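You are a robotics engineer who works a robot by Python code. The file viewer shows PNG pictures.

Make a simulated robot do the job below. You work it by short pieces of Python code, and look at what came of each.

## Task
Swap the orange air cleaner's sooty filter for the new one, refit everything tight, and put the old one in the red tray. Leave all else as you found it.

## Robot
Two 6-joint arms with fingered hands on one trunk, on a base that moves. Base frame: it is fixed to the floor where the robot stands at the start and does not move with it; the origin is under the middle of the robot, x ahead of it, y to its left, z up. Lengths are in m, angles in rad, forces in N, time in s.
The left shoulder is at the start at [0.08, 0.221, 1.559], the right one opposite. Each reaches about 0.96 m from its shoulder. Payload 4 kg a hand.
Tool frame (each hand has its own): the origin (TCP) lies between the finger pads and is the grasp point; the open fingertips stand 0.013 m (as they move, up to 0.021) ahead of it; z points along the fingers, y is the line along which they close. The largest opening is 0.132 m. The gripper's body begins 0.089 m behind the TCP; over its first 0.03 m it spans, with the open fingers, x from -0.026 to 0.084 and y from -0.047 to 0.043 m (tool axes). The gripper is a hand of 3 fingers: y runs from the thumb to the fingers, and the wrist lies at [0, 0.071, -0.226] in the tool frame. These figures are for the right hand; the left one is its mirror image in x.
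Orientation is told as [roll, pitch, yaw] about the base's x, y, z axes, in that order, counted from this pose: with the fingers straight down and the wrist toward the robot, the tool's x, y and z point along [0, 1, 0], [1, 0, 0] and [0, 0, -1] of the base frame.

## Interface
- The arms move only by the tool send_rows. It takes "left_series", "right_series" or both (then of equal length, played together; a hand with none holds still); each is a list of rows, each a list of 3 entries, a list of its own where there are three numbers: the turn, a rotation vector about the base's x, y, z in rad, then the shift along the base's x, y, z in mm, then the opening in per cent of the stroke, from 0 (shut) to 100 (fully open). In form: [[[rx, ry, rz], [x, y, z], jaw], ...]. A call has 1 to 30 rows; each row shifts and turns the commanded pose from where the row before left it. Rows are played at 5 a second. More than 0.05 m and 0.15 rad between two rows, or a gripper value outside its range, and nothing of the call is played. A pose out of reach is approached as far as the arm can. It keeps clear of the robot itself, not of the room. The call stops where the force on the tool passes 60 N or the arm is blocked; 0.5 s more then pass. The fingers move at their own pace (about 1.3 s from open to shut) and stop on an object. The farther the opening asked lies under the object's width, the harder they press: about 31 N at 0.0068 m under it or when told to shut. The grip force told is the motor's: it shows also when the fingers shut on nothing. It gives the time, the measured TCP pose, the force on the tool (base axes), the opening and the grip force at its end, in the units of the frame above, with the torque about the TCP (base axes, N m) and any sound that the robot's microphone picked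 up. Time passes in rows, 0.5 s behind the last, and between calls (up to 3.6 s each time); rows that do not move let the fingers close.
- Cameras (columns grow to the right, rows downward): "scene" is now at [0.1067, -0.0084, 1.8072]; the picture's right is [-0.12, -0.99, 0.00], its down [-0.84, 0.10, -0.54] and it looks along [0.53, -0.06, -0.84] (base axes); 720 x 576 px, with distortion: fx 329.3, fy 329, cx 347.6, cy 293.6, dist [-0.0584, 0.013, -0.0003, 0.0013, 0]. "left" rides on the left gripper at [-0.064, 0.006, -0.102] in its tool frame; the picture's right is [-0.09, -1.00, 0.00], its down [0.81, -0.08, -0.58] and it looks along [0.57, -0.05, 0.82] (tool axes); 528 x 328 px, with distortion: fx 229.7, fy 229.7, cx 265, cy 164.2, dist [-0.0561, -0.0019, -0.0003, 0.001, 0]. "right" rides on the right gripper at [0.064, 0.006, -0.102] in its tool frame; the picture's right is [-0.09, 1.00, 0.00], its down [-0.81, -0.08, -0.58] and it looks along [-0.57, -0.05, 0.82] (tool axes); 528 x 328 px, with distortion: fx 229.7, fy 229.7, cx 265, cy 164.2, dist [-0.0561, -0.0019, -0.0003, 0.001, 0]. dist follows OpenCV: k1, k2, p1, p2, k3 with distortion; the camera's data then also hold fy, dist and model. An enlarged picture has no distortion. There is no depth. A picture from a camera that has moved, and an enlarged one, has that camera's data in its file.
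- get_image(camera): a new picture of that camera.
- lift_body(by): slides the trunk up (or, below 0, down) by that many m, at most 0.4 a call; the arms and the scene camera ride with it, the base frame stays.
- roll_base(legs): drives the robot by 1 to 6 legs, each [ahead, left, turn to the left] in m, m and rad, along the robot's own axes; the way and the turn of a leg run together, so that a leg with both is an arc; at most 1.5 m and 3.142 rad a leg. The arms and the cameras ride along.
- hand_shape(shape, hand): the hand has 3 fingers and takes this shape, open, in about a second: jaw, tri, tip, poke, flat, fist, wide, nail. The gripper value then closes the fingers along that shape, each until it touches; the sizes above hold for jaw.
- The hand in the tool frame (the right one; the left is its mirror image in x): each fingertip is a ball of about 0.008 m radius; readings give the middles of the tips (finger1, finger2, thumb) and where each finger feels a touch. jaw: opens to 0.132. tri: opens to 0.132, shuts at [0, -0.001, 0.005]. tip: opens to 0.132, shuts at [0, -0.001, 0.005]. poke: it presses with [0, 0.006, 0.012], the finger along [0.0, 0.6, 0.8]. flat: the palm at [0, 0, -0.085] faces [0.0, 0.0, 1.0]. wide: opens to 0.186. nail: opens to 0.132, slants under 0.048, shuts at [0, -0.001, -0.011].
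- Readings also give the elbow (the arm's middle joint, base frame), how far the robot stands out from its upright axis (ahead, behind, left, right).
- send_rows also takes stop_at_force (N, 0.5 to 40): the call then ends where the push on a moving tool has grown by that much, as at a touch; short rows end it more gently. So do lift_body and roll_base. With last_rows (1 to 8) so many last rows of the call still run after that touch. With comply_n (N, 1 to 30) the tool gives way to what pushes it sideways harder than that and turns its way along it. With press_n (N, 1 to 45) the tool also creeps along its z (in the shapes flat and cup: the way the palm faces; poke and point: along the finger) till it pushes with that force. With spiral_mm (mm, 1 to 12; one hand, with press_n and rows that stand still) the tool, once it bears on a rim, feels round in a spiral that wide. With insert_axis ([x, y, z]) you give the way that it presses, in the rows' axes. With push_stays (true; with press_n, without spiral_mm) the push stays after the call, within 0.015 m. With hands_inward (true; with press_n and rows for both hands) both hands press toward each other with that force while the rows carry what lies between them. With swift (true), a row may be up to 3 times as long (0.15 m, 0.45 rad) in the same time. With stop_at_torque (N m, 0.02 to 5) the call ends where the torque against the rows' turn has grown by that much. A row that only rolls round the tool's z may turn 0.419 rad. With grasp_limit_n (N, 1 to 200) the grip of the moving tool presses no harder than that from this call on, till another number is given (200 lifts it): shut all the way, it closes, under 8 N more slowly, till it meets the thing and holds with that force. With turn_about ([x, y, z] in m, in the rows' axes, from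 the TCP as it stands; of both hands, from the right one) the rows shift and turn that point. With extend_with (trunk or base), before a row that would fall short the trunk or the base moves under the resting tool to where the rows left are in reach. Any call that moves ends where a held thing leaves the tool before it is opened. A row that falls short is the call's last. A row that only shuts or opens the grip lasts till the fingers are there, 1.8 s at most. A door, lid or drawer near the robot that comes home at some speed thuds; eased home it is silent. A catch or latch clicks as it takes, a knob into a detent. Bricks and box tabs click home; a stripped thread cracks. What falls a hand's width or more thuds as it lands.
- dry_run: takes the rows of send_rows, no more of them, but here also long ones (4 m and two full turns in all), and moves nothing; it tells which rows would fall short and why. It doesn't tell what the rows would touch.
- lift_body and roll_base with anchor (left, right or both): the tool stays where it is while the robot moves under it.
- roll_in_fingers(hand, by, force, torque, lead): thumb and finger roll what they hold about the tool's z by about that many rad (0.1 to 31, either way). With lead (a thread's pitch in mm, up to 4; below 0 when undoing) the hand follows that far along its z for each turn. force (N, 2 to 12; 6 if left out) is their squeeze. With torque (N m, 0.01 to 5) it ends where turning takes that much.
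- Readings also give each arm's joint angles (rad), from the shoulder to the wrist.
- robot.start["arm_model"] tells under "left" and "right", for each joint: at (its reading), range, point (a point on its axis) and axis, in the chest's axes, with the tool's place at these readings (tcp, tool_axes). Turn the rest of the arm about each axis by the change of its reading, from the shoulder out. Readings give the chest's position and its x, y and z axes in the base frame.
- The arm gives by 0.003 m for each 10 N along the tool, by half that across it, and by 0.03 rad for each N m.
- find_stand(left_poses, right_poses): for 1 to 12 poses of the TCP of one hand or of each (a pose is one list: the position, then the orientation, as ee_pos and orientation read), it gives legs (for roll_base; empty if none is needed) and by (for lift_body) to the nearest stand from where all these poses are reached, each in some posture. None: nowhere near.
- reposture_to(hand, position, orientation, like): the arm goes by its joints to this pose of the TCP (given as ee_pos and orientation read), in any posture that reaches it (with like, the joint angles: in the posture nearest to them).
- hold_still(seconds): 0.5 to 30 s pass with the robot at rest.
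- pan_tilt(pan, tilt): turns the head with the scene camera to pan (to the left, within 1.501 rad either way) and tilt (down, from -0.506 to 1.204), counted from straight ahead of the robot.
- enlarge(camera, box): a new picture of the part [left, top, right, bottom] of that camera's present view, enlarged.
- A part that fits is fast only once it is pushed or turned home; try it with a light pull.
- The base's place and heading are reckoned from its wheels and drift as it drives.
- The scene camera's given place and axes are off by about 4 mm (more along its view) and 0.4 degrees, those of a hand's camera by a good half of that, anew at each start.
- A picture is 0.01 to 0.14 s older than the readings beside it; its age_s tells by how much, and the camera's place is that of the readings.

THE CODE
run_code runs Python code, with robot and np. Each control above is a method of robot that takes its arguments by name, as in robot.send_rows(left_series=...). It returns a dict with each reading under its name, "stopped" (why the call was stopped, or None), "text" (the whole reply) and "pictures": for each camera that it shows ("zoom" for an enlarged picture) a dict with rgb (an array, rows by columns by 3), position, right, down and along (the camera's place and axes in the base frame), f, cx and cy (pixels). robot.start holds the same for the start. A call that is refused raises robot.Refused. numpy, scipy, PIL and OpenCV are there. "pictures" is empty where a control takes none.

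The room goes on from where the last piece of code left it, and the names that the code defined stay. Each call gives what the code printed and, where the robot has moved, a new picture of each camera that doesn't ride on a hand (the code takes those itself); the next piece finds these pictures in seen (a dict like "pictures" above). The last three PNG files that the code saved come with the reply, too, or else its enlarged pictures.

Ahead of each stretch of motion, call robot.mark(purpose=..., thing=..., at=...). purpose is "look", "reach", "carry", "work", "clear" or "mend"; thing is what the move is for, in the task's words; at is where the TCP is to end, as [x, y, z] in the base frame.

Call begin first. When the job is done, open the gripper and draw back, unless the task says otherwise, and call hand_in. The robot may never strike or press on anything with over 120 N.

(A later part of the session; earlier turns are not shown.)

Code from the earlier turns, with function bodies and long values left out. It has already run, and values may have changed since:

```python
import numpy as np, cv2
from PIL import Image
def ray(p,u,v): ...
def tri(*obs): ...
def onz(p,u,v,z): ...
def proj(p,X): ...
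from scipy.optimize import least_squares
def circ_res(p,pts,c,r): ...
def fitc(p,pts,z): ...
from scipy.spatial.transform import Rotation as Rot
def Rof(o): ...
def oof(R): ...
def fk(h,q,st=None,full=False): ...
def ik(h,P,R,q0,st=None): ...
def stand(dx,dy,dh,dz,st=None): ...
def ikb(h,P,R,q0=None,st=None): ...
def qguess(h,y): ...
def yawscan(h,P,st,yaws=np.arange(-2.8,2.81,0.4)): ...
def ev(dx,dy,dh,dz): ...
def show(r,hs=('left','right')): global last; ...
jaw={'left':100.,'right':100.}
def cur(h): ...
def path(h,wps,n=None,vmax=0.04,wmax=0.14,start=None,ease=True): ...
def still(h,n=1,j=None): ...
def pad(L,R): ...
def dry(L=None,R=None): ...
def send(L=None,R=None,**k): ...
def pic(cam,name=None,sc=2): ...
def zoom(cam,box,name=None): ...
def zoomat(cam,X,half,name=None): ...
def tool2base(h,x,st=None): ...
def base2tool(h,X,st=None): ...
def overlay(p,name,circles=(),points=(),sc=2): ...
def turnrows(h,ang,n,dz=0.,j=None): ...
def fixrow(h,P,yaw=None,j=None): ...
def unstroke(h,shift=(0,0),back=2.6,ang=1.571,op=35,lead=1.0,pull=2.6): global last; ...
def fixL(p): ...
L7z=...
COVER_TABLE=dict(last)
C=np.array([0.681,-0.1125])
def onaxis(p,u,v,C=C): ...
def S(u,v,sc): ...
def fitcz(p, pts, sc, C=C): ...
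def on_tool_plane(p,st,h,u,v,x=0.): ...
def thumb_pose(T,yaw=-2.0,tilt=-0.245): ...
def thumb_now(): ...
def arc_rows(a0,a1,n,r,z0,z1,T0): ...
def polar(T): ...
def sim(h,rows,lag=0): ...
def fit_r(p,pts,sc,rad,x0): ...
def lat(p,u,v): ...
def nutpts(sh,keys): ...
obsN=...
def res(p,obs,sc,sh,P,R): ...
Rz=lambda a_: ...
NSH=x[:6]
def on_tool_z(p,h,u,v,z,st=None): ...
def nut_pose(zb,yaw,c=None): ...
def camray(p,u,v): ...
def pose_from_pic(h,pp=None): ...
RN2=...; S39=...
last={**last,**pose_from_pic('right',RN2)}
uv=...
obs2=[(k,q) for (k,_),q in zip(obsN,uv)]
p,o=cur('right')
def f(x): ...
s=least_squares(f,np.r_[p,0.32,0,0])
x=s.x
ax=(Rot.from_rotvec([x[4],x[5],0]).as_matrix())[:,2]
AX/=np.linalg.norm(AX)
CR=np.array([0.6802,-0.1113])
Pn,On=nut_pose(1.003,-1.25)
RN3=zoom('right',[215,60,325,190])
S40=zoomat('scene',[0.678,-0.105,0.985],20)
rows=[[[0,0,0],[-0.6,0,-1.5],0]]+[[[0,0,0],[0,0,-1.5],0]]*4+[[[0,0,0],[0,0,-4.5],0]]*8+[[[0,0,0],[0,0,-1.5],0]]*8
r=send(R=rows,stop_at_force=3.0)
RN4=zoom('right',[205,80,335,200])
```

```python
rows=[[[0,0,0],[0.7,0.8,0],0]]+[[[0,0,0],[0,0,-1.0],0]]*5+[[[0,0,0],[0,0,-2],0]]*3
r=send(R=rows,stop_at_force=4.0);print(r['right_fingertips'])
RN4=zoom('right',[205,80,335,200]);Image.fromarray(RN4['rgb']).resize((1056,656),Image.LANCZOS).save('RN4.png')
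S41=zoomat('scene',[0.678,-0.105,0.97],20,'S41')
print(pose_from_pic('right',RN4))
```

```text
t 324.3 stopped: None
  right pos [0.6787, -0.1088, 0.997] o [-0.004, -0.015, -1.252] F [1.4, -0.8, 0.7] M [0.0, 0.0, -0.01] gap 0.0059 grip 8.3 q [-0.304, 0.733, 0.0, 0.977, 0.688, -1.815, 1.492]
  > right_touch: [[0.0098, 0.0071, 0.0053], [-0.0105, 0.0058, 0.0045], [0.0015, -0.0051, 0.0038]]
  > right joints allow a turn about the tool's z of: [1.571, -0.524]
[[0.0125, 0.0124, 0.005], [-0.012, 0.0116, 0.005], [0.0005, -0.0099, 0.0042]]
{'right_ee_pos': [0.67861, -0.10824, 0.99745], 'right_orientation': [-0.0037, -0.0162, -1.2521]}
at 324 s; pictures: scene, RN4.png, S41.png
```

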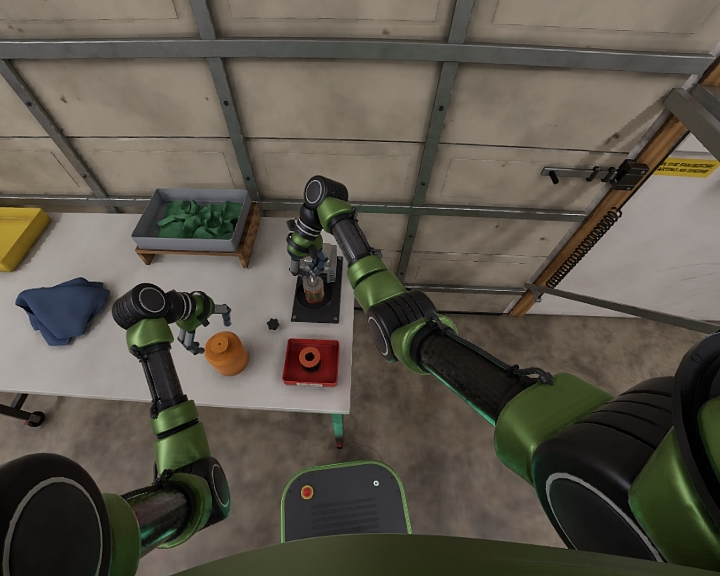

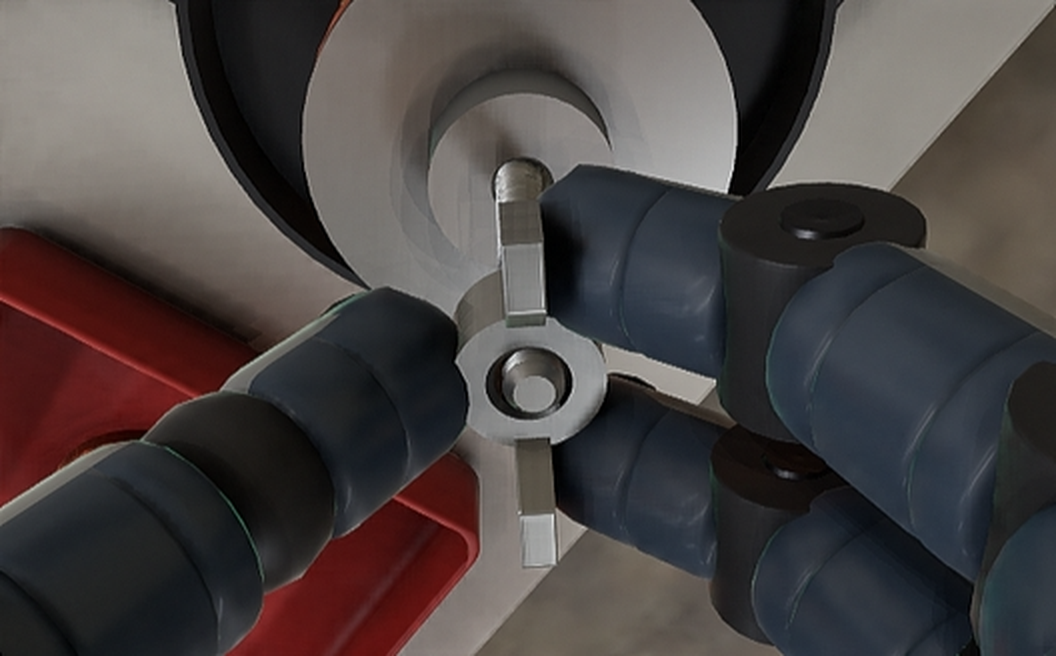

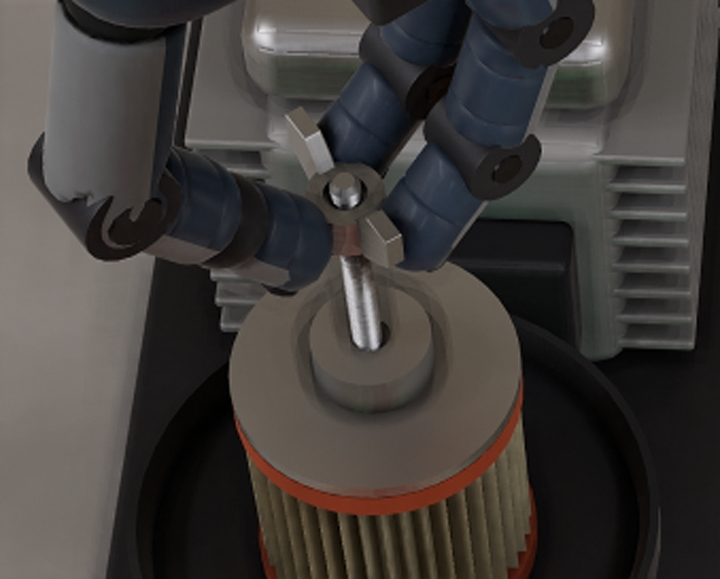

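```python
def nut_off(): return (Rof(last['right_orientation'])@np.array([0.0014,0.0028,0])).tolist()
rows=[[[0,0,0.045],[0.1,-0.05,-4.5],0]]*6+[[[0,0,0],[0,0,-1.5],0]]*9
r=send(R=rows,stop_at_force=3.5,turn_about=nut_off());print(r['right_fingertips'])
RN5=zoom('right',[205,80,335,200]);Image.fromarray(RN5['rgb']).resize((1056,656),Image.LANCZOS).save('RN5.png')
S42=zoomat('scene',[0.678,-0.105,0.97],20,'S42')
print(pose_from_pic('right',RN5))
```

```text
t 327.4 stopped: stopped in row 13 (right hand): the force on the tool changed by as much as was asked; the commanded pose now lies on the row's line, as far along as the tool got
  right pos [0.6783, -0.1098, 0.9633] o [-0.007, -0.01, -0.977] F [-2.8, -0.7, -0.3] M [-0.02, 0.02, 0.02] gap 0.0065 grip 11.4 q [-0.312, 0.829, 0.0, 0.702, 0.618, -1.841, 1.162]
  > right_touch: [[0.0093, 0.0058, 0.0048], [-0.0101, 0.0061, 0.0057], [0.0013, -0.0044, 0.0032]]
  > right joints allow a turn about the tool's z of: [1.745, -0.349]
  > stopped in row 13 (right hand): the force on the tool changed by as much as was asked; the commanded pose now lies on the row's line, as far along as the tool got
[[0.0125, 0.0124, 0.005], [-0.012, 0.0116, 0.005], [-0.0003, -0.0096, 0.0028]]
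{'right_ee_pos': [0.67784, -0.11043, 0.96199], 'right_orientation': [-0.007, -0.0112, -0.9742]}
at 327 s; pictures: scene, RN5.png, S42.png
```

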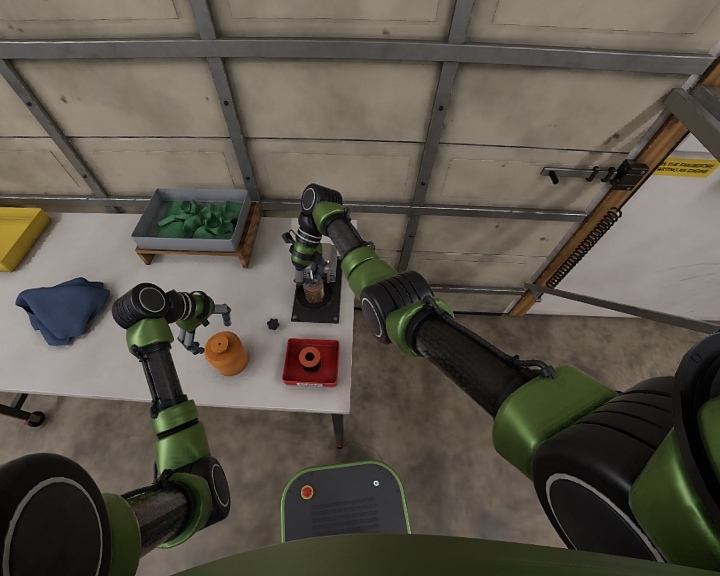

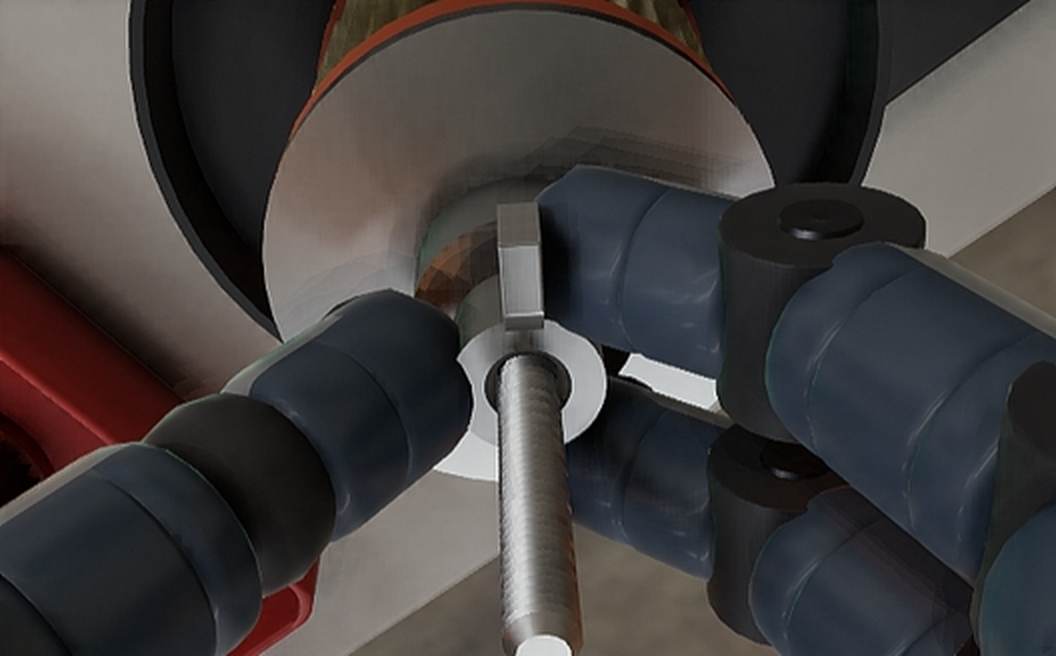

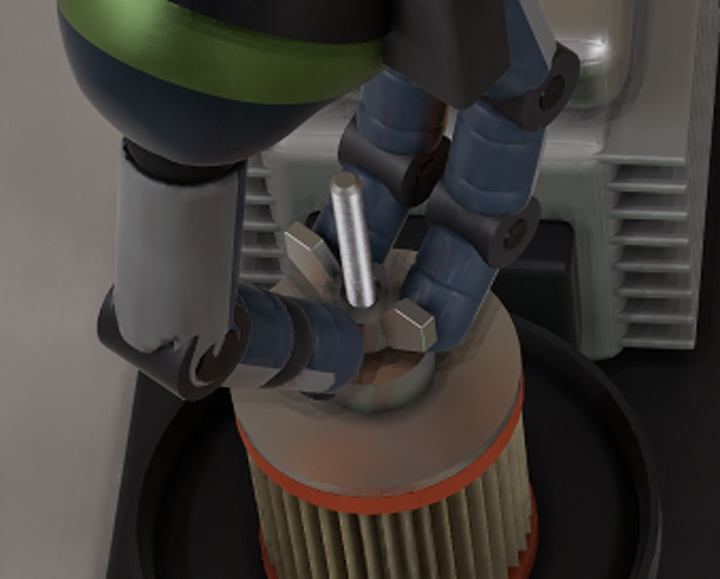

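```python
robot.mark(purpose='work',thing='wing nut',at=[0.683,-0.110,0.962])
rows=[[[0,0,0],[-0.8,-0.2,0],0]]+[[[0,0,-0.146],[0,0,0],0]]*12
r=send(R=rows,press_n=2.5,turn_about=nut_off());print(r['right_fingertips'])
RN6=zoom('right',[205,80,335,200]);Image.fromarray(RN6['rgb']).resize((1056,656),Image.LANCZOS).save('RN6.png')
r=send(R=[[[0,0,0],[0,0,1.5],0],[[0,0,0],[0,0,1.5],0]]+still('right',3));print(r['right_mean force'])
RN7=zoom('right',[205,80,335,200]);Image.fromarray(RN7['rgb']).resize((1056,656),Image.LANCZOS).save('RN7.png')
S43=zoomat('scene',[0.678,-0.105,0.97],20,'S43')
```

```text
t 330.7 stopped: None
  right pos [0.6836, -0.1109, 0.9635] o [-0.005, -0.013, -2.726] F [4.5, -2.0, 2.8] M [0.02, 0.02, 0.07] gap 0.0057 grip 12.1 q [-0.38, 0.483, 0.0, 1.306, 0.166, -1.122, 2.889]
  > right_touch: [[0.0092, 0.0069, 0.0054], [-0.0103, 0.0062, 0.0082], [0.0024, -0.0042, 0.0047]]
  > right joints allow a turn about the tool's z of: [0.0, -1.92]
[[0.0128, 0.0108, 0.0054], [-0.012, 0.0097, 0.0046], [-0.0001, -0.0104, 0.0045]]
t 331.8 stopped: None
  right pos [0.6832, -0.1109, 0.964] o [-0.001, -0.014, -2.728] F [7.6, -0.6, -2.7] M [0.0, -0.02, 0.01] gap 0.0053 grip 12.1 q [-0.382, 0.48, 0.0, 1.316, 0.162, -1.126, 2.892]
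  > right_touch: [[0.0092, 0.0074, 0.005], [-0.0111, 0.0036, 0.0047], [0.002, -0.0055, 0.004]]
  > right joints allow a turn about the tool's z of: [0.0, -1.92]
[6.67, -1.3, -2.67]
at 332 s; pictures: scene, RN6.png, RN7.png, S43.png
```

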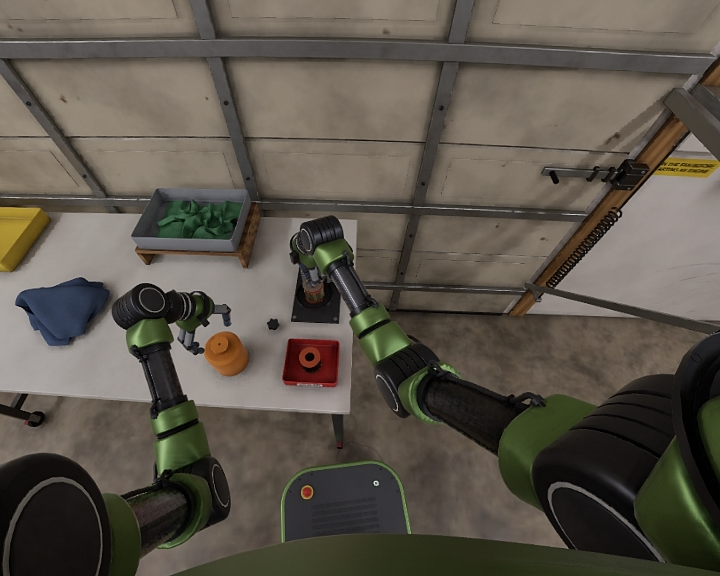

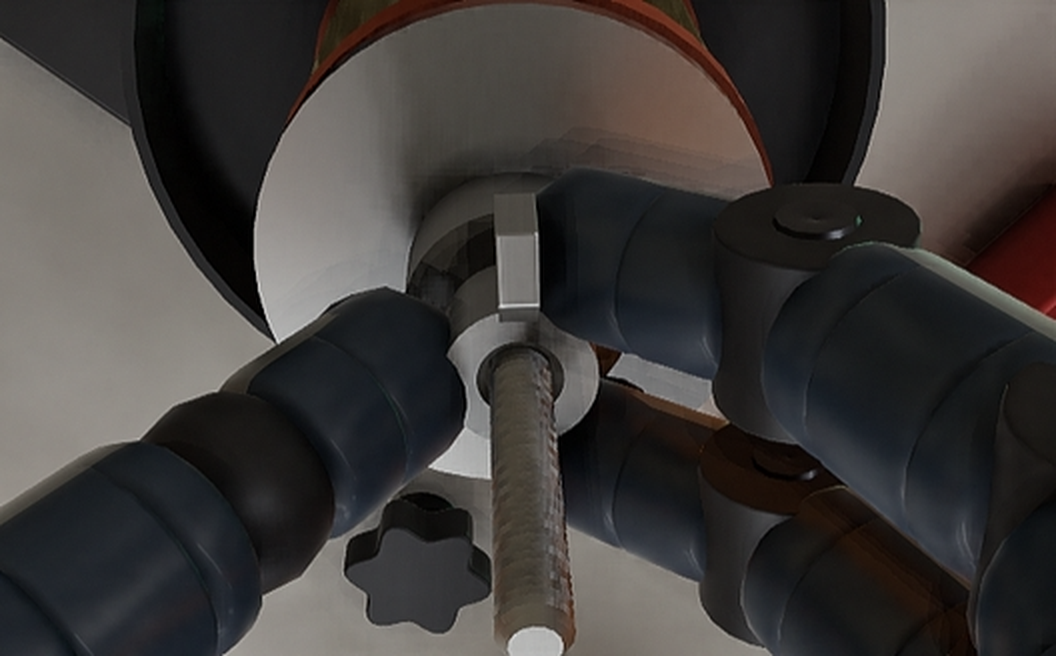

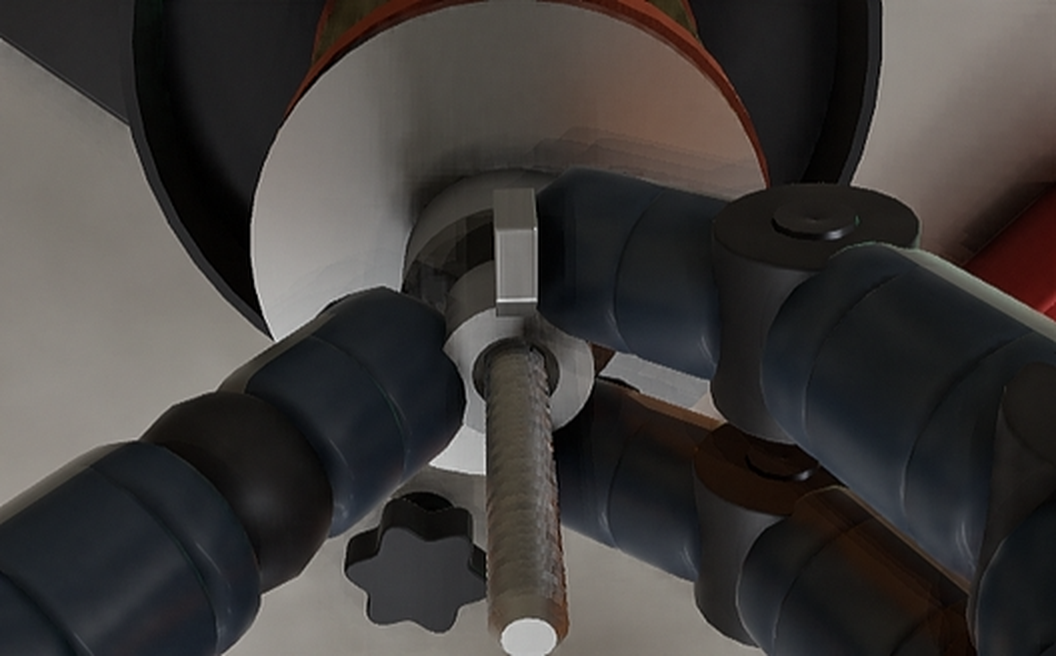

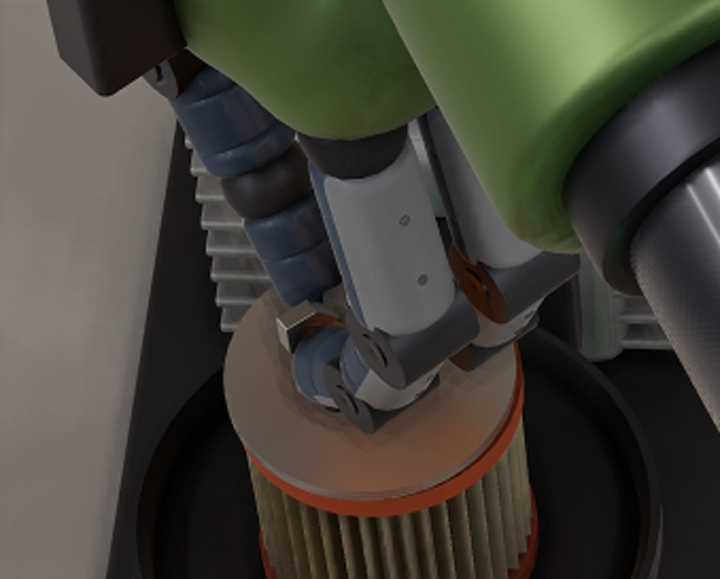

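```python
A0=0.5
T0=np.array([C[0]+0.0195*np.cos(A0),C[1]+0.0195*np.sin(A0),0.9655])
Pth,Oth=thumb_pose(T0)
p,o=cur('right');pc=p+np.array([-0.0022,0.0004,0.0012])   # commanded pose, from the force it bore
jaw['right']=35
Rr=[[[0,0,0],[0,0,0],35]]+path('right',[(Pth,Oth,100)],n=7,start=(pc,o))
for x,j in zip(Rr[1:],(55,75,90,100,100,100,100)): x[2]=j
sim('right',Rr);print();sim('right',Rr,-1);d=dry(R=Rr)
```

```text
[ 0.683 -0.111  0.964] 35 [0.032 0.032 0.035] 0.43 [0.959 0.959 0.96 ]
[ 0.682 -0.117  0.966] 55 [0.049 0.047 0.044] 0.39 [0.963 0.963 0.961]
[ 0.68  -0.127  0.97 ] 75 [0.072 0.068 0.05 ] 0.39 [0.97  0.97  0.962]
[ 0.678 -0.136  0.974] 90 [0.091 0.087 0.051] 0.43 [0.977 0.977 0.962]
[ 0.675 -0.146  0.978] 100 [0.108 0.104 0.048] 0.47 [0.984 0.984 0.962]
[ 0.673 -0.156  0.981] 100 [0.119 0.115 0.037] 0.48 [0.991 0.991 0.963]
[ 0.671 -0.164  0.985] 100 [0.128 0.125 0.027] 0.46 [0.997 0.997 0.964]
[ 0.67  -0.169  0.986] 100 [0.132 0.13  0.021] 0.43 [1.    1.    0.964]

[ 0.683 -0.111  0.964] 35 [0.032 0.032 0.035] 0.43 [0.959 0.959 0.96 ]
[ 0.682 -0.117  0.966] 35 [0.037 0.034 0.031] 0.35 [0.962 0.962 0.961]
[ 0.68  -0.127  0.97 ] 55 [0.059 0.055 0.037] 0.32 [0.969 0.969 0.963]
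[ 0.678 -0.136  0.974] 75 [0.082 0.077 0.042] 0.36 [0.976 0.976 0.963]
[ 0.675 -0.146  0.978] 90 [0.102 0.098 0.042] 0.42 [0.983 0.983 0.963]
[ 0.673 -0.156  0.981] 100 [0.119 0.115 0.037] 0.48 [0.991 0.991 0.963]
[ 0.671 -0.164  0.985] 100 [0.128 0.125 0.027] 0.46 [0.997 0.997 0.964]
[ 0.67  -0.169  0.986] 100 [0.132 0.13  0.021] 0.43 [1.    1.    0.964]
DRY 8 every row is in reach
right fingertips at the last pose, as now bent (base frame): [[0.674, -0.183, 0.984], [0.653, -0.172, 0.984], [0.673, -0.158, 0.98]]
at 332 s; pictures: scene
```

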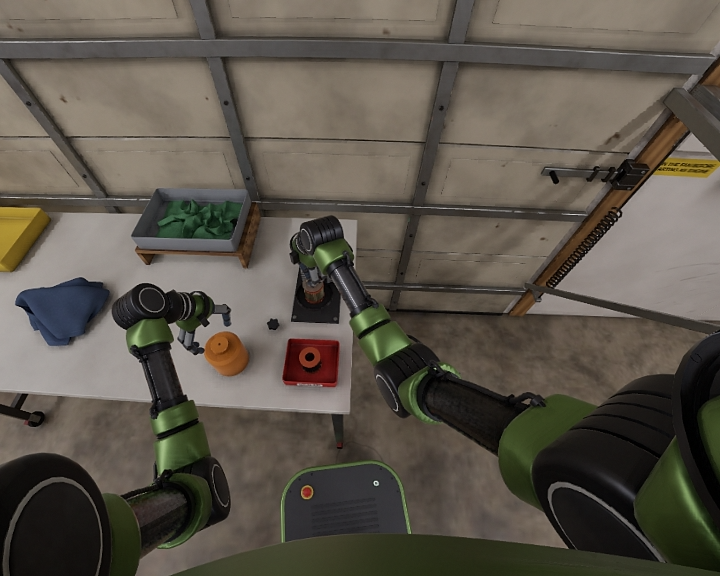

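```python
T0=np.array([C[0]+0.023*np.cos(A0),C[1]+0.023*np.sin(A0),0.9655]);Pth,Oth=thumb_pose(T0)
Rr=[[[0,0,0],[0,0,0],35]]+path('right',[(Pth,Oth,100)],n=7,start=(pc,o))
for x,j in zip(Rr[1:],(55,75,90,100,100,100,100)): x[2]=j
r=send(R=Rr+still('right',1,100));print(polar(thumb_now()))
R37z=zoomat('right',[*C,0.96],55,'R37z');last={**last,**pose_from_pic('right',R37z)};print(polar(thumb_now()),thumb_now(),T0)
S44=zoomat('scene',[0.675,-0.105,0.97],22,'S44')
```

```text
t 335.5 stopped: None
  right pos [0.6717, -0.1649, 0.9861] o [-0.001, -0.24, -2.002] F [0.1, 0.4, 0.2] M [-0.04, -0.04, -0.02] gap 0.1309 grip 0.1 q [-0.3, 0.611, 0.0, 1.189, 0.391, -1.555, 2.142]
  > right joints allow a turn about the tool's z of: [0.873, -1.222]
(np.float64(0.0244), np.float64(0.56), np.float64(0.9644))
(np.float64(0.0233), np.float64(0.57), np.float64(0.9642)) [ 0.7006 -0.0999  0.9642] [ 0.7012 -0.1015  0.9655]
at 336 s; pictures: scene, R37z.png, S44.png
```

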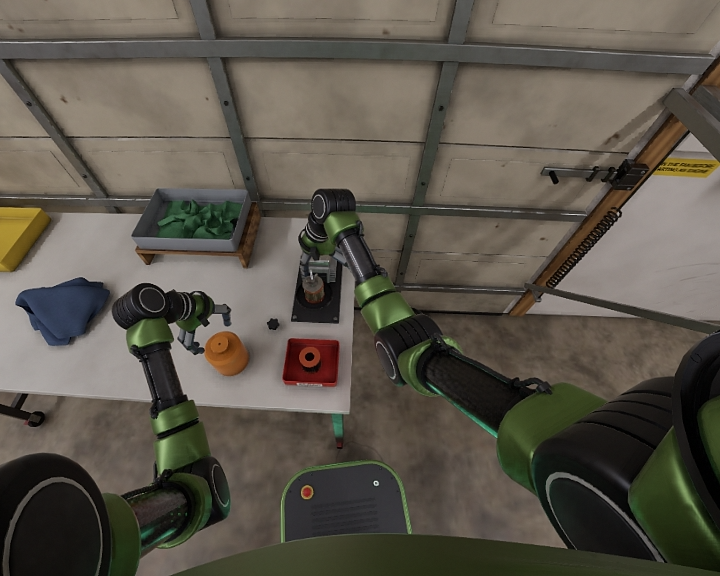

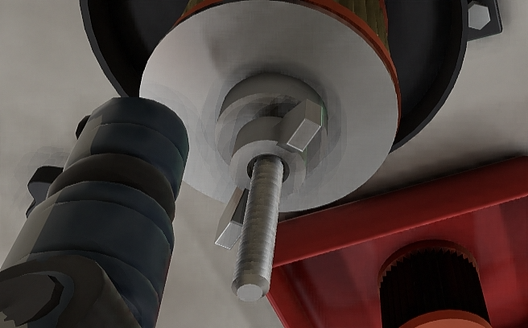

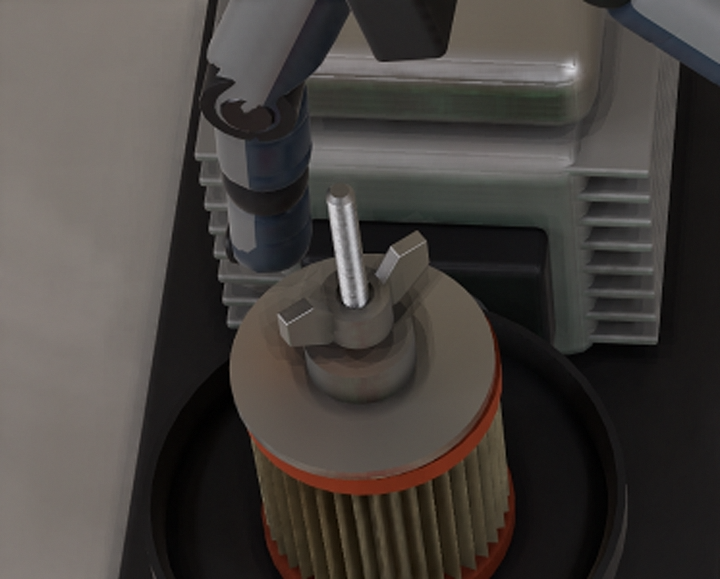

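```python
CMD_T=thumb_now().copy();ANG=0.57
rows0,CMD_T=arc_rows(ANG,0.2,1,0.0195,0.9645,0.9645,CMD_T)
rows,CMD_T=arc_rows(0.2,2.2-4*np.pi,25,0.0178,0.9645,0.9635,CMD_T);ANG=2.2-4*np.pi
r=send(R=rows0+rows+still('right',3),stop_at_force=10);print(polar(thumb_now()),polar(CMD_T),r.get('right_mean force'))
S45=zoomat('scene',[0.675,-0.105,0.97],22,'S45')
R38z=zoomat('right',[*C,0.96],55,'R38z')
```

```text
t 344.2 stopped: None
  right pos [0.6413, -0.1646, 0.9872] o [-0.003, -0.246, -2.001] F [-0.8, -1.0, -1.2] M [-0.06, 0.07, 0.1] gap 0.1316 grip 0.0 q [-0.307, 0.525, 0.0, 1.333, 0.386, -1.611, 2.173]
  > right_touch: [-, -, [0.0081, -0.0788, 0.0015]]
  > right joints allow a turn about the tool's z of: [0.873, -0.873]
(np.float64(0.0164), np.float64(2.21), np.float64(0.9651)) (np.float64(0.0178), np.float64(2.2), np.float64(0.9635)) [-1.78, -0.36, -0.43]
at 344 s; pictures: scene, S45.png, R38z.png
```

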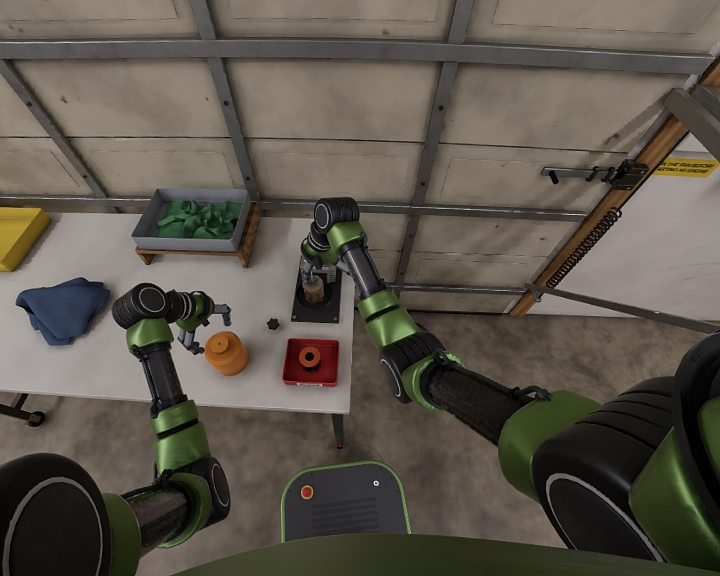

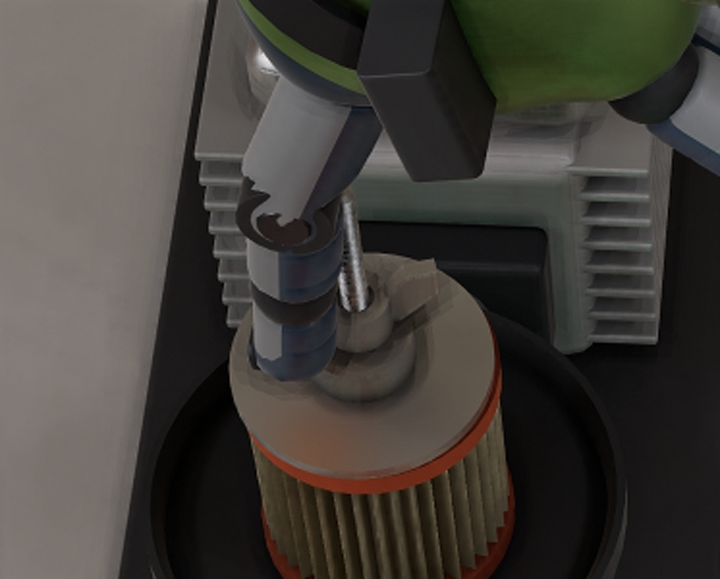

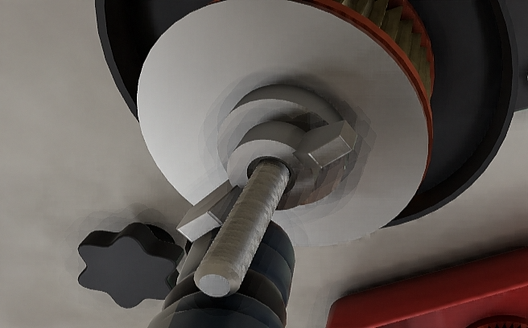

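```python
A1=ANG-4*np.pi
rows,CMD_T=arc_rows(ANG,A1,28,0.0182,0.9635,0.9615,CMD_T);ANG=A1
r=send(R=rows+still('right',2),stop_at_force=8);print(polar(thumb_now()),polar(CMD_T),r.get('right_mean force'))
S46=zoomat('scene',[0.675,-0.105,0.97],22,'S46')
R39z=zoomat('right',[*C,0.96],55,'R39z')
```

```text
t 354.3 stopped: None
  right pos [0.6416, -0.1636, 0.9851] o [-0.003, -0.246, -2.001] F [-1.2, -0.1, -0.5] M [-0.05, 0.08, 0.19] gap 0.1316 grip 0.3 q [-0.307, 0.524, 0.0, 1.33, 0.386, -1.607, 2.169]
  > right_touch: [-, -, [0.0078, -0.0782, 0.0019]]
  > right joints allow a turn about the tool's z of: [0.873, -0.873]
(np.float64(0.017), np.float64(2.16), np.float64(0.963)) (np.float64(0.0182), np.float64(2.2), np.float64(0.9615)) [-1.96, -0.77, -0.72]
at 354 s; pictures: scene, S46.png, R39z.png
```

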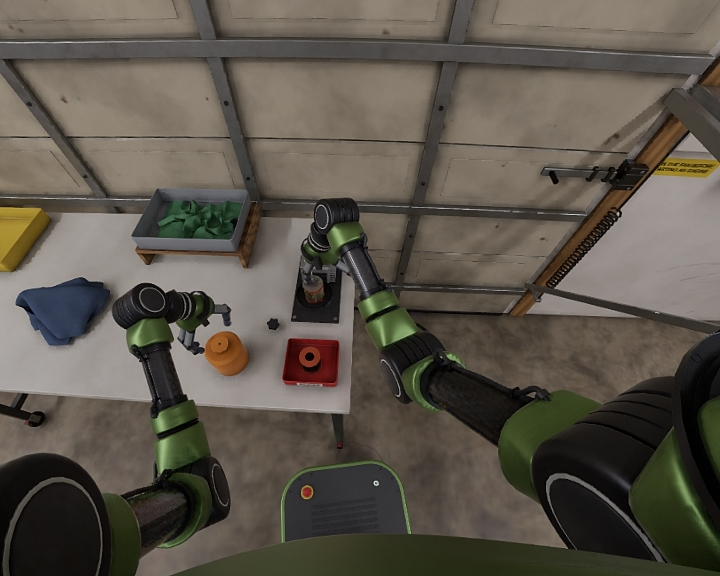

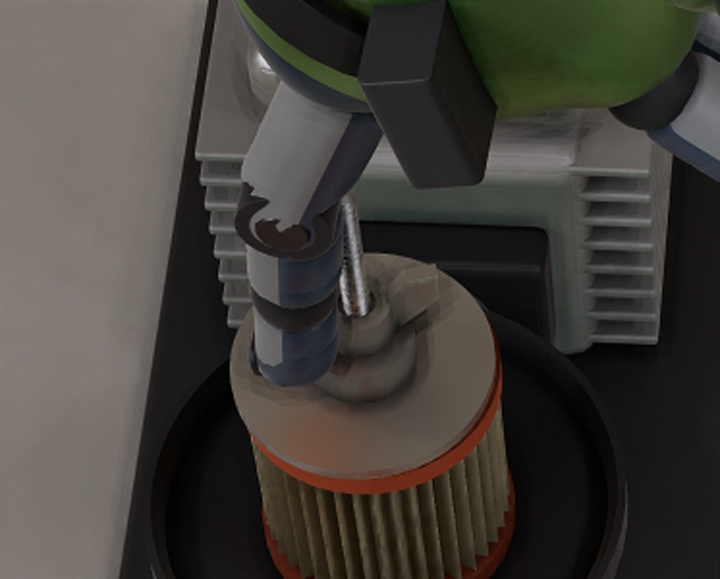

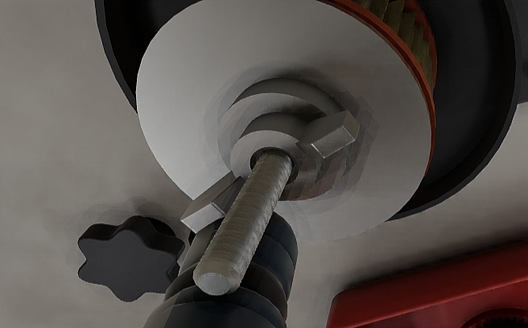

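```python
A1=ANG-8.4
rows,CMD_T=arc_rows(ANG,A1,28,0.0182,0.9615,0.961,CMD_T)
r=send(R=rows,stop_at_force=6);print(polar(thumb_now()),r['right_fingertips'])
S47=zoomat('scene',[0.675,-0.105,0.97],22,'S47')
R40z=zoomat('right',[*C,0.96],55,'R40z')
```

```text
t 357.1 stopped: stopped in row 11 (right hand): the force on the tool changed by as much as was asked; the commanded pose now lies on the row's line, as far along as the tool got
  right pos [0.6694, -0.1806, 0.9866] o [0.002, -0.237, -1.998] F [1.2, 5.1, -0.2] M [0.05, -0.01, 0.01] gap 0.1316 grip 0.2 q [-0.271, 0.6, 0.0, 1.208, 0.401, -1.571, 2.115]
  > right_touch: [-, -, [-0.0007, -0.0676, 0.0059]]
  > right joints allow a turn about the tool's z of: [0.873, -1.222]
  > stopped in row 11 (right hand): the force on the tool changed by as much as was asked; the commanded pose now lies on the row's line, as far along as the tool got
(np.float64(0.0184), np.float64(-0.14), np.float64(0.9651)) [[0.0118, 0.0737, 0.0051], [-0.0119, 0.0738, 0.005], [0.0, -0.075, 0.0049]]
at 357 s; pictures: scene, S47.png, R40z.png
```

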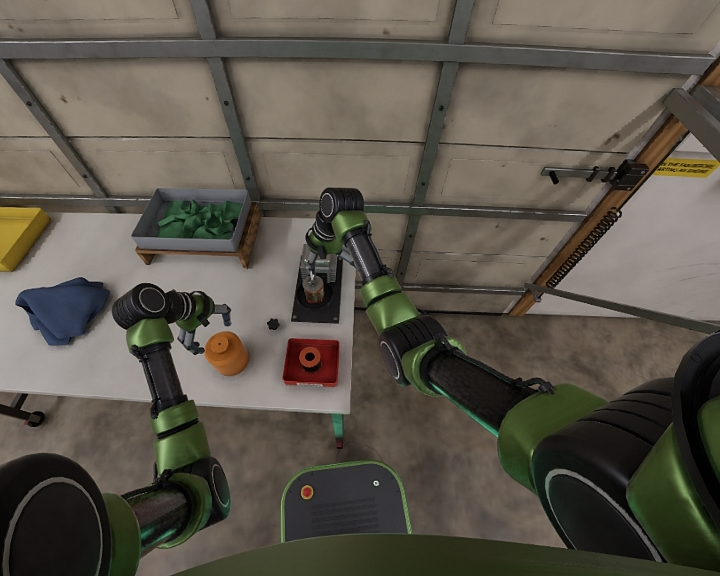

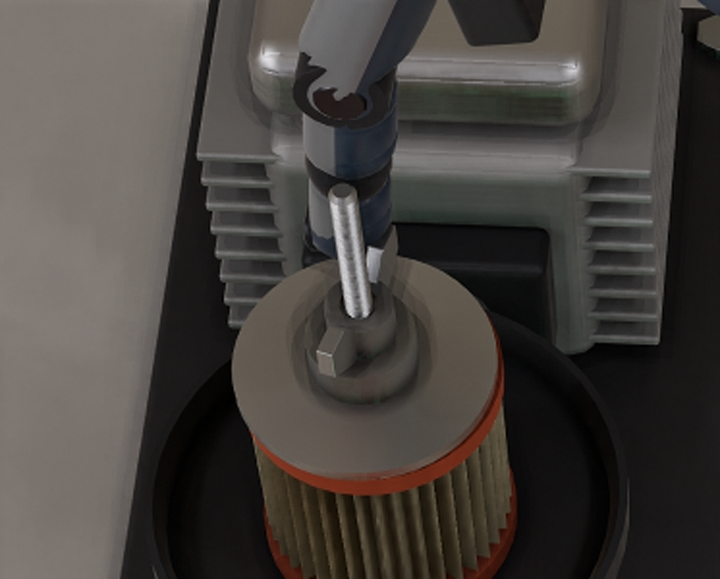

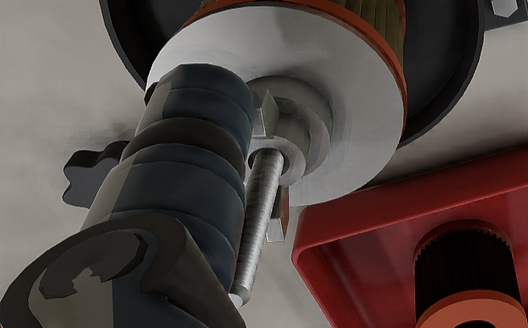

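```python
last={**last,**pose_from_pic('right',R40z)};print(polar(thumb_now()))
def wing_torque(r):
    t=r.get('right_touch');F=np.array(r.get('right_mean force') or r['right_wrist_force'])
    import re
    line=[l for l in r['text'].split('\n') if l.startswith('right_touch')]
    if not line: return None
    v=[float(x) for x in re.findall(r'-?\d+\.\d+',line[0])][-3:]
    X=tool2base('right',v)[0];d=X[:2]-CR
    return 'contact r %.4f ang %.2f z %.4f'%(np.hypot(*d),np.arctan2(d[1],d[0]),X[2]),'F',F,'torque %.3f'%(d[0]*F[1]-d[1]*F[0])
def push(mm,ang,dz=0,radial=0,n=3):
    t=np.array([np.sin(ang),-np.cos(ang)]);e=np.array([np.cos(ang),np.sin(ang)]);v=(t*mm+e*radial)/n
    r=send(R=[[[0,0,0],[v[0],v[1],dz/n],100]]*n+still('right',3));print(polar(thumb_now()),wing_torque(r));return r
r=push(4,-0.55,dz=-2.5)
S48=zoomat('scene',[0.675,-0.105,0.97],22,'S48')
R41z=zoomat('right',[*C,0.96],55,'R41z')
```

```text
(np.float64(0.0187), np.float64(-0.16), np.float64(0.965))
t 358.9 stopped: None
  right pos [0.6688, -0.1826, 0.9841] o [0.003, -0.231, -2.0] F [3.0, 8.7, 1.0] M [0.22, -0.09, -0.03] gap 0.1316 grip 0.0 q [-0.264, 0.592, 0.0, 1.218, 0.408, -1.571, 2.112]
  > right_touch: [-, -, [-0.001, -0.0693, 0.0039]]
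  > right joints allow a turn about the tool's z of: [0.873, -1.396]
(np.float64(0.0184), np.float64(-0.25), np.float64(0.963)) ('contact r 0.0186 ang -0.59 z 0.9644', 'F', array([3.4 , 7.36, 0.16]), 'torque 0.149')
at 359 s; pictures: scene, S48.png, R41z.png
```

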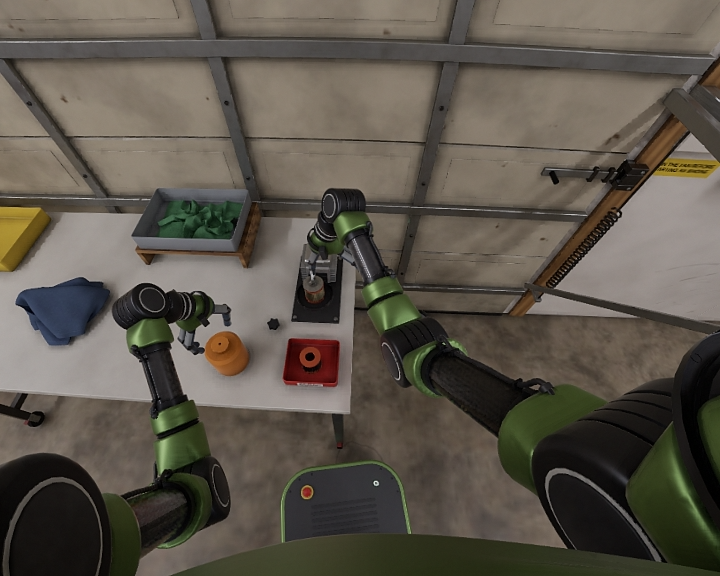

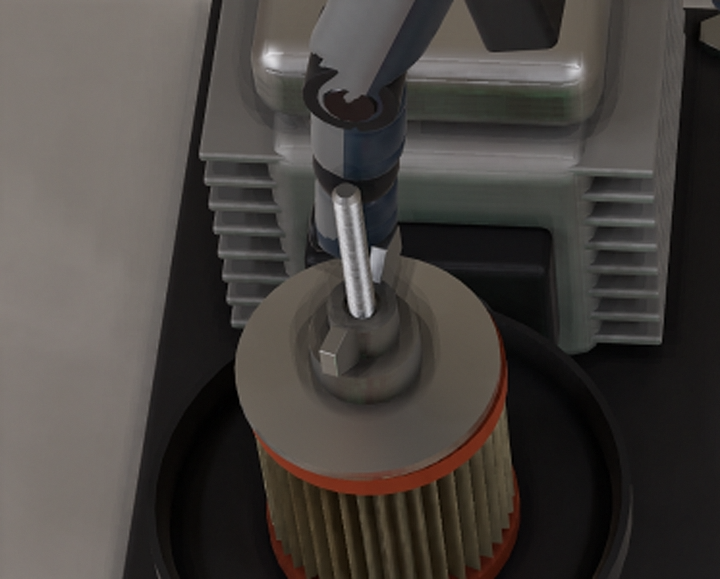

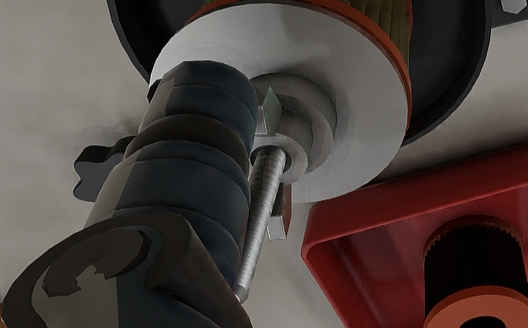

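```python
r=push(5.5,-0.66,dz=-1.5,radial=-1.5)
S49=zoomat('scene',[0.675,-0.105,0.97],22,'S49')
R42z=zoomat('right',[*C,0.96],55,'R42z')
```

```text
t 360.4 stopped: None
  right pos [0.6665, -0.1847, 0.9832] o [0.005, -0.225, -2.007] F [7.8, 9.2, 1.8] M [0.28, -0.18, -0.2] gap 0.1316 grip 0.2 q [-0.258, 0.578, 0.0, 1.239, 0.412, -1.569, 2.114]
  > right_touch: [-, -, [-0.0019, -0.0696, 0.0051]]
  > right joints allow a turn about the tool's z of: [0.873, -1.047]
(np.float64(0.0174), np.float64(-0.4), np.float64(0.9626)) ('contact r 0.0176 ang -0.76 z 0.9627', 'F', array([7.31, 8.67, 2.29]), 'torque 0.200')
at 360 s; pictures: scene, S49.png, R42z.png
```

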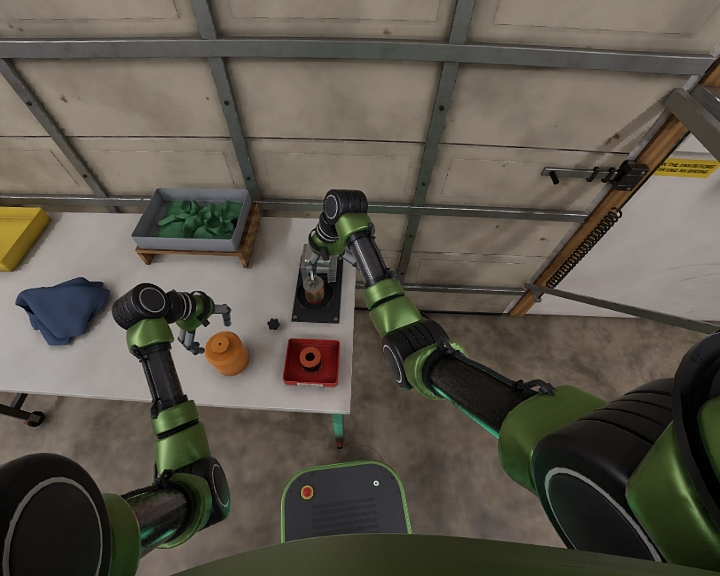

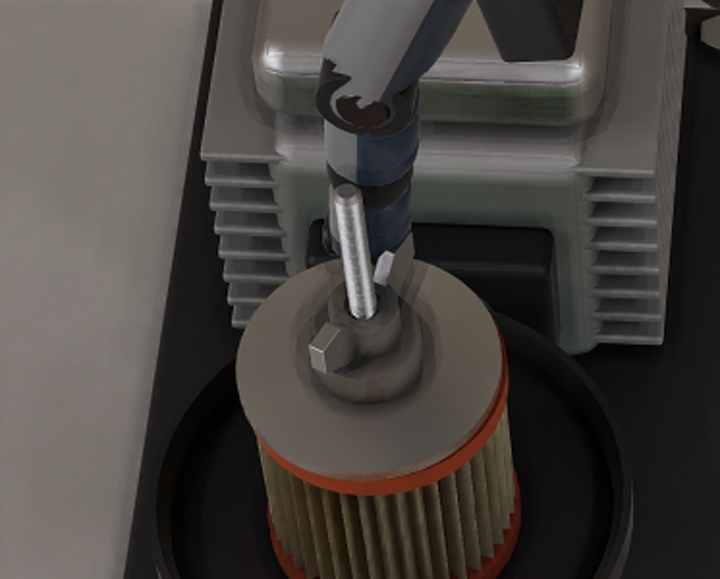

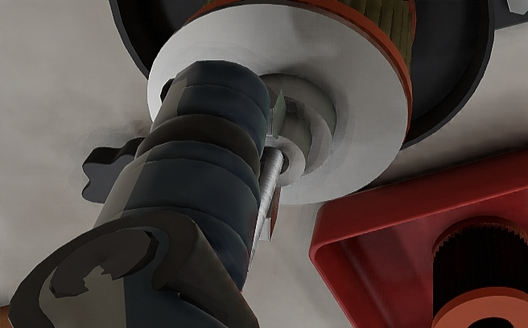

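```python
r=push(6,-0.88,dz=0,radial=-0.5)
S50=zoomat('scene',[0.675,-0.105,0.97],22,'S50')
```

```text
t 362.2 stopped: None
  right pos [0.6636, -0.1863, 0.9826] o [0.014, -0.225, -2.017] F [14.0, 9.5, 0.1] M [0.21, -0.31, -0.59] gap 0.1316 grip 0.1 q [-0.257, 0.559, 0.0, 1.272, 0.407, -1.574, 2.124]
  > right_touch: [-, -, [-0.0026, -0.0708, 0.0036]]
  > right joints allow a turn about the tool's z of: [0.873, -0.873]
(np.float64(0.0163), np.float64(-0.56), np.float64(0.962)) ('contact r 0.0162 ang -0.87 z 0.9633', 'F', array([12.81,  8.82,  0.97]), 'torque 0.251')
at 362 s; pictures: scene, S50.png
```

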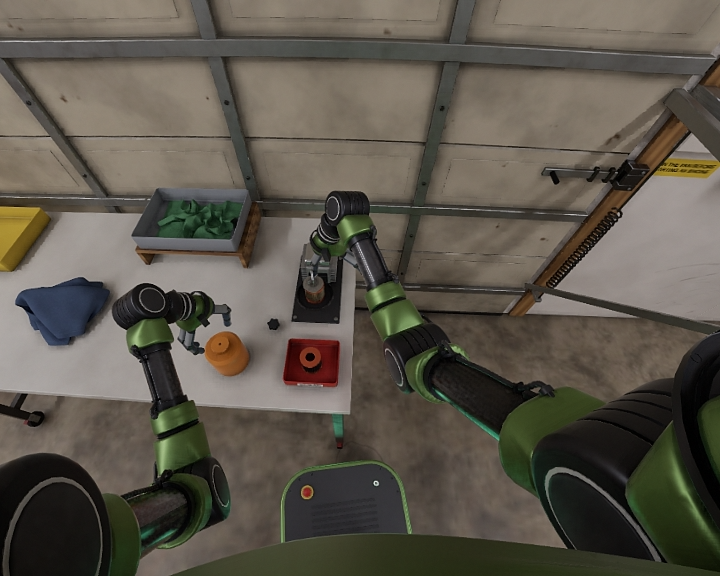

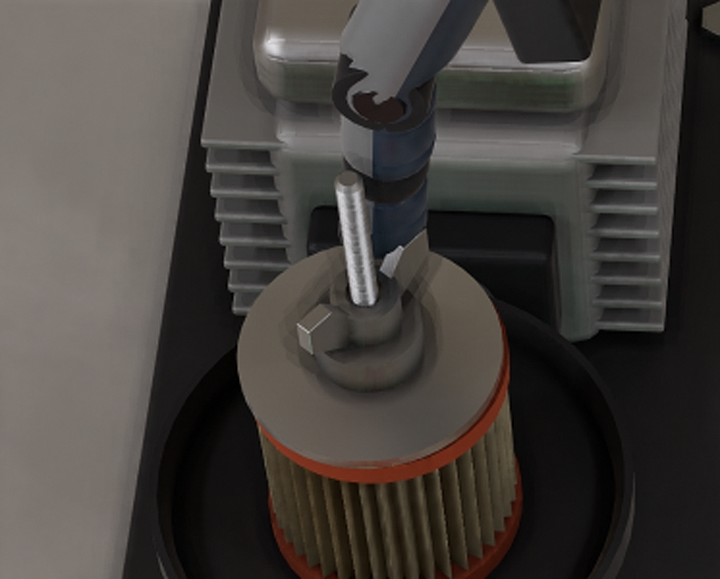

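```python
r=push(8,-1.2,dz=0,radial=0.0,n=4)
S51=zoomat('scene',[0.675,-0.105,0.97],22,'S51')
```

```text
t 364.2 stopped: None
  right pos [0.6585, -0.1915, 0.9838] o [0.019, -0.224, -2.034] F [20.8, 12.7, -1.7] M [0.14, -0.38, -1.04] gap 0.1315 grip 0.0 q [-0.25, 0.534, 0.0, 1.316, 0.403, -1.583, 2.135]
  > right_touch: [-, -, [-0.0044, -0.0728, 0.0041]]
  > right joints allow a turn about the tool's z of: [0.873, -0.873]
(np.float64(0.0175), np.float64(-0.97), np.float64(0.9632)) ('contact r 0.0166 ang -1.22 z 0.9636', 'F', array([20.17, 12.02, -1.73]), 'torque 0.384')
at 364 s; pictures: scene, S51.png
```

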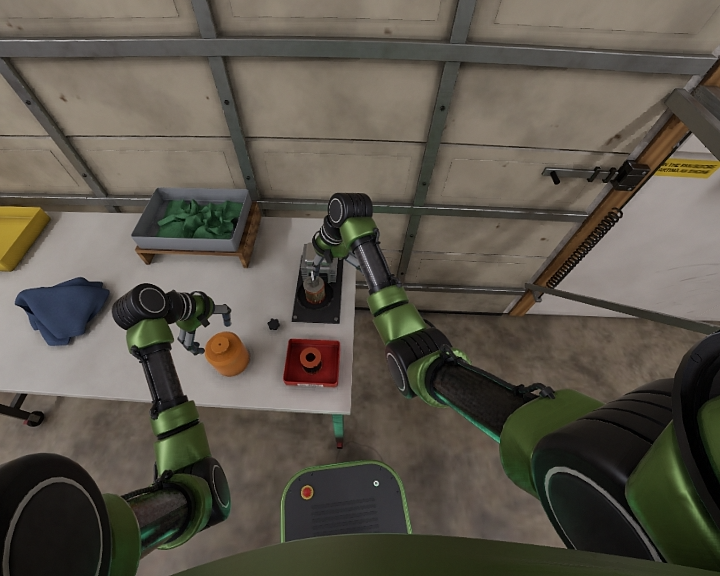

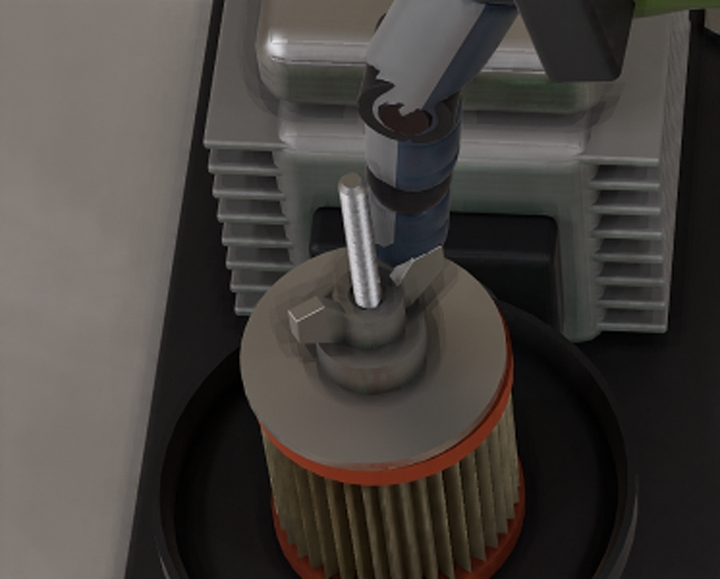

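```python
L22z=fixL(zoom('left',[190,70,340,170]));last={**last,**pose_from_pic('left')}
overlay(L22z,'L22z',[([0.588,0.1695,0.912],0.024)],[([0.588,0.1695,0.912],0.0036)])
print(cur('left'),COVER_TABLE['left_ee_pos'])
print('hole in tool when held',on_tool_z(L7z,'left',266.5,184,0.001,{**COVER_TABLE,**pose_from_pic('left',{**L7z,'position':L7z['position']+0.0035*np.array(L7z['right'])})}))
```

```text
(array([0.5914, 0.1704, 0.9636]), array([0.0047, 0.0002, 2.1001])) [0.5885, 0.1688, 0.9134]
hole in tool when held [0.001  0.0027 0.001 ]
at 364 s; pictures: L22z.png
```

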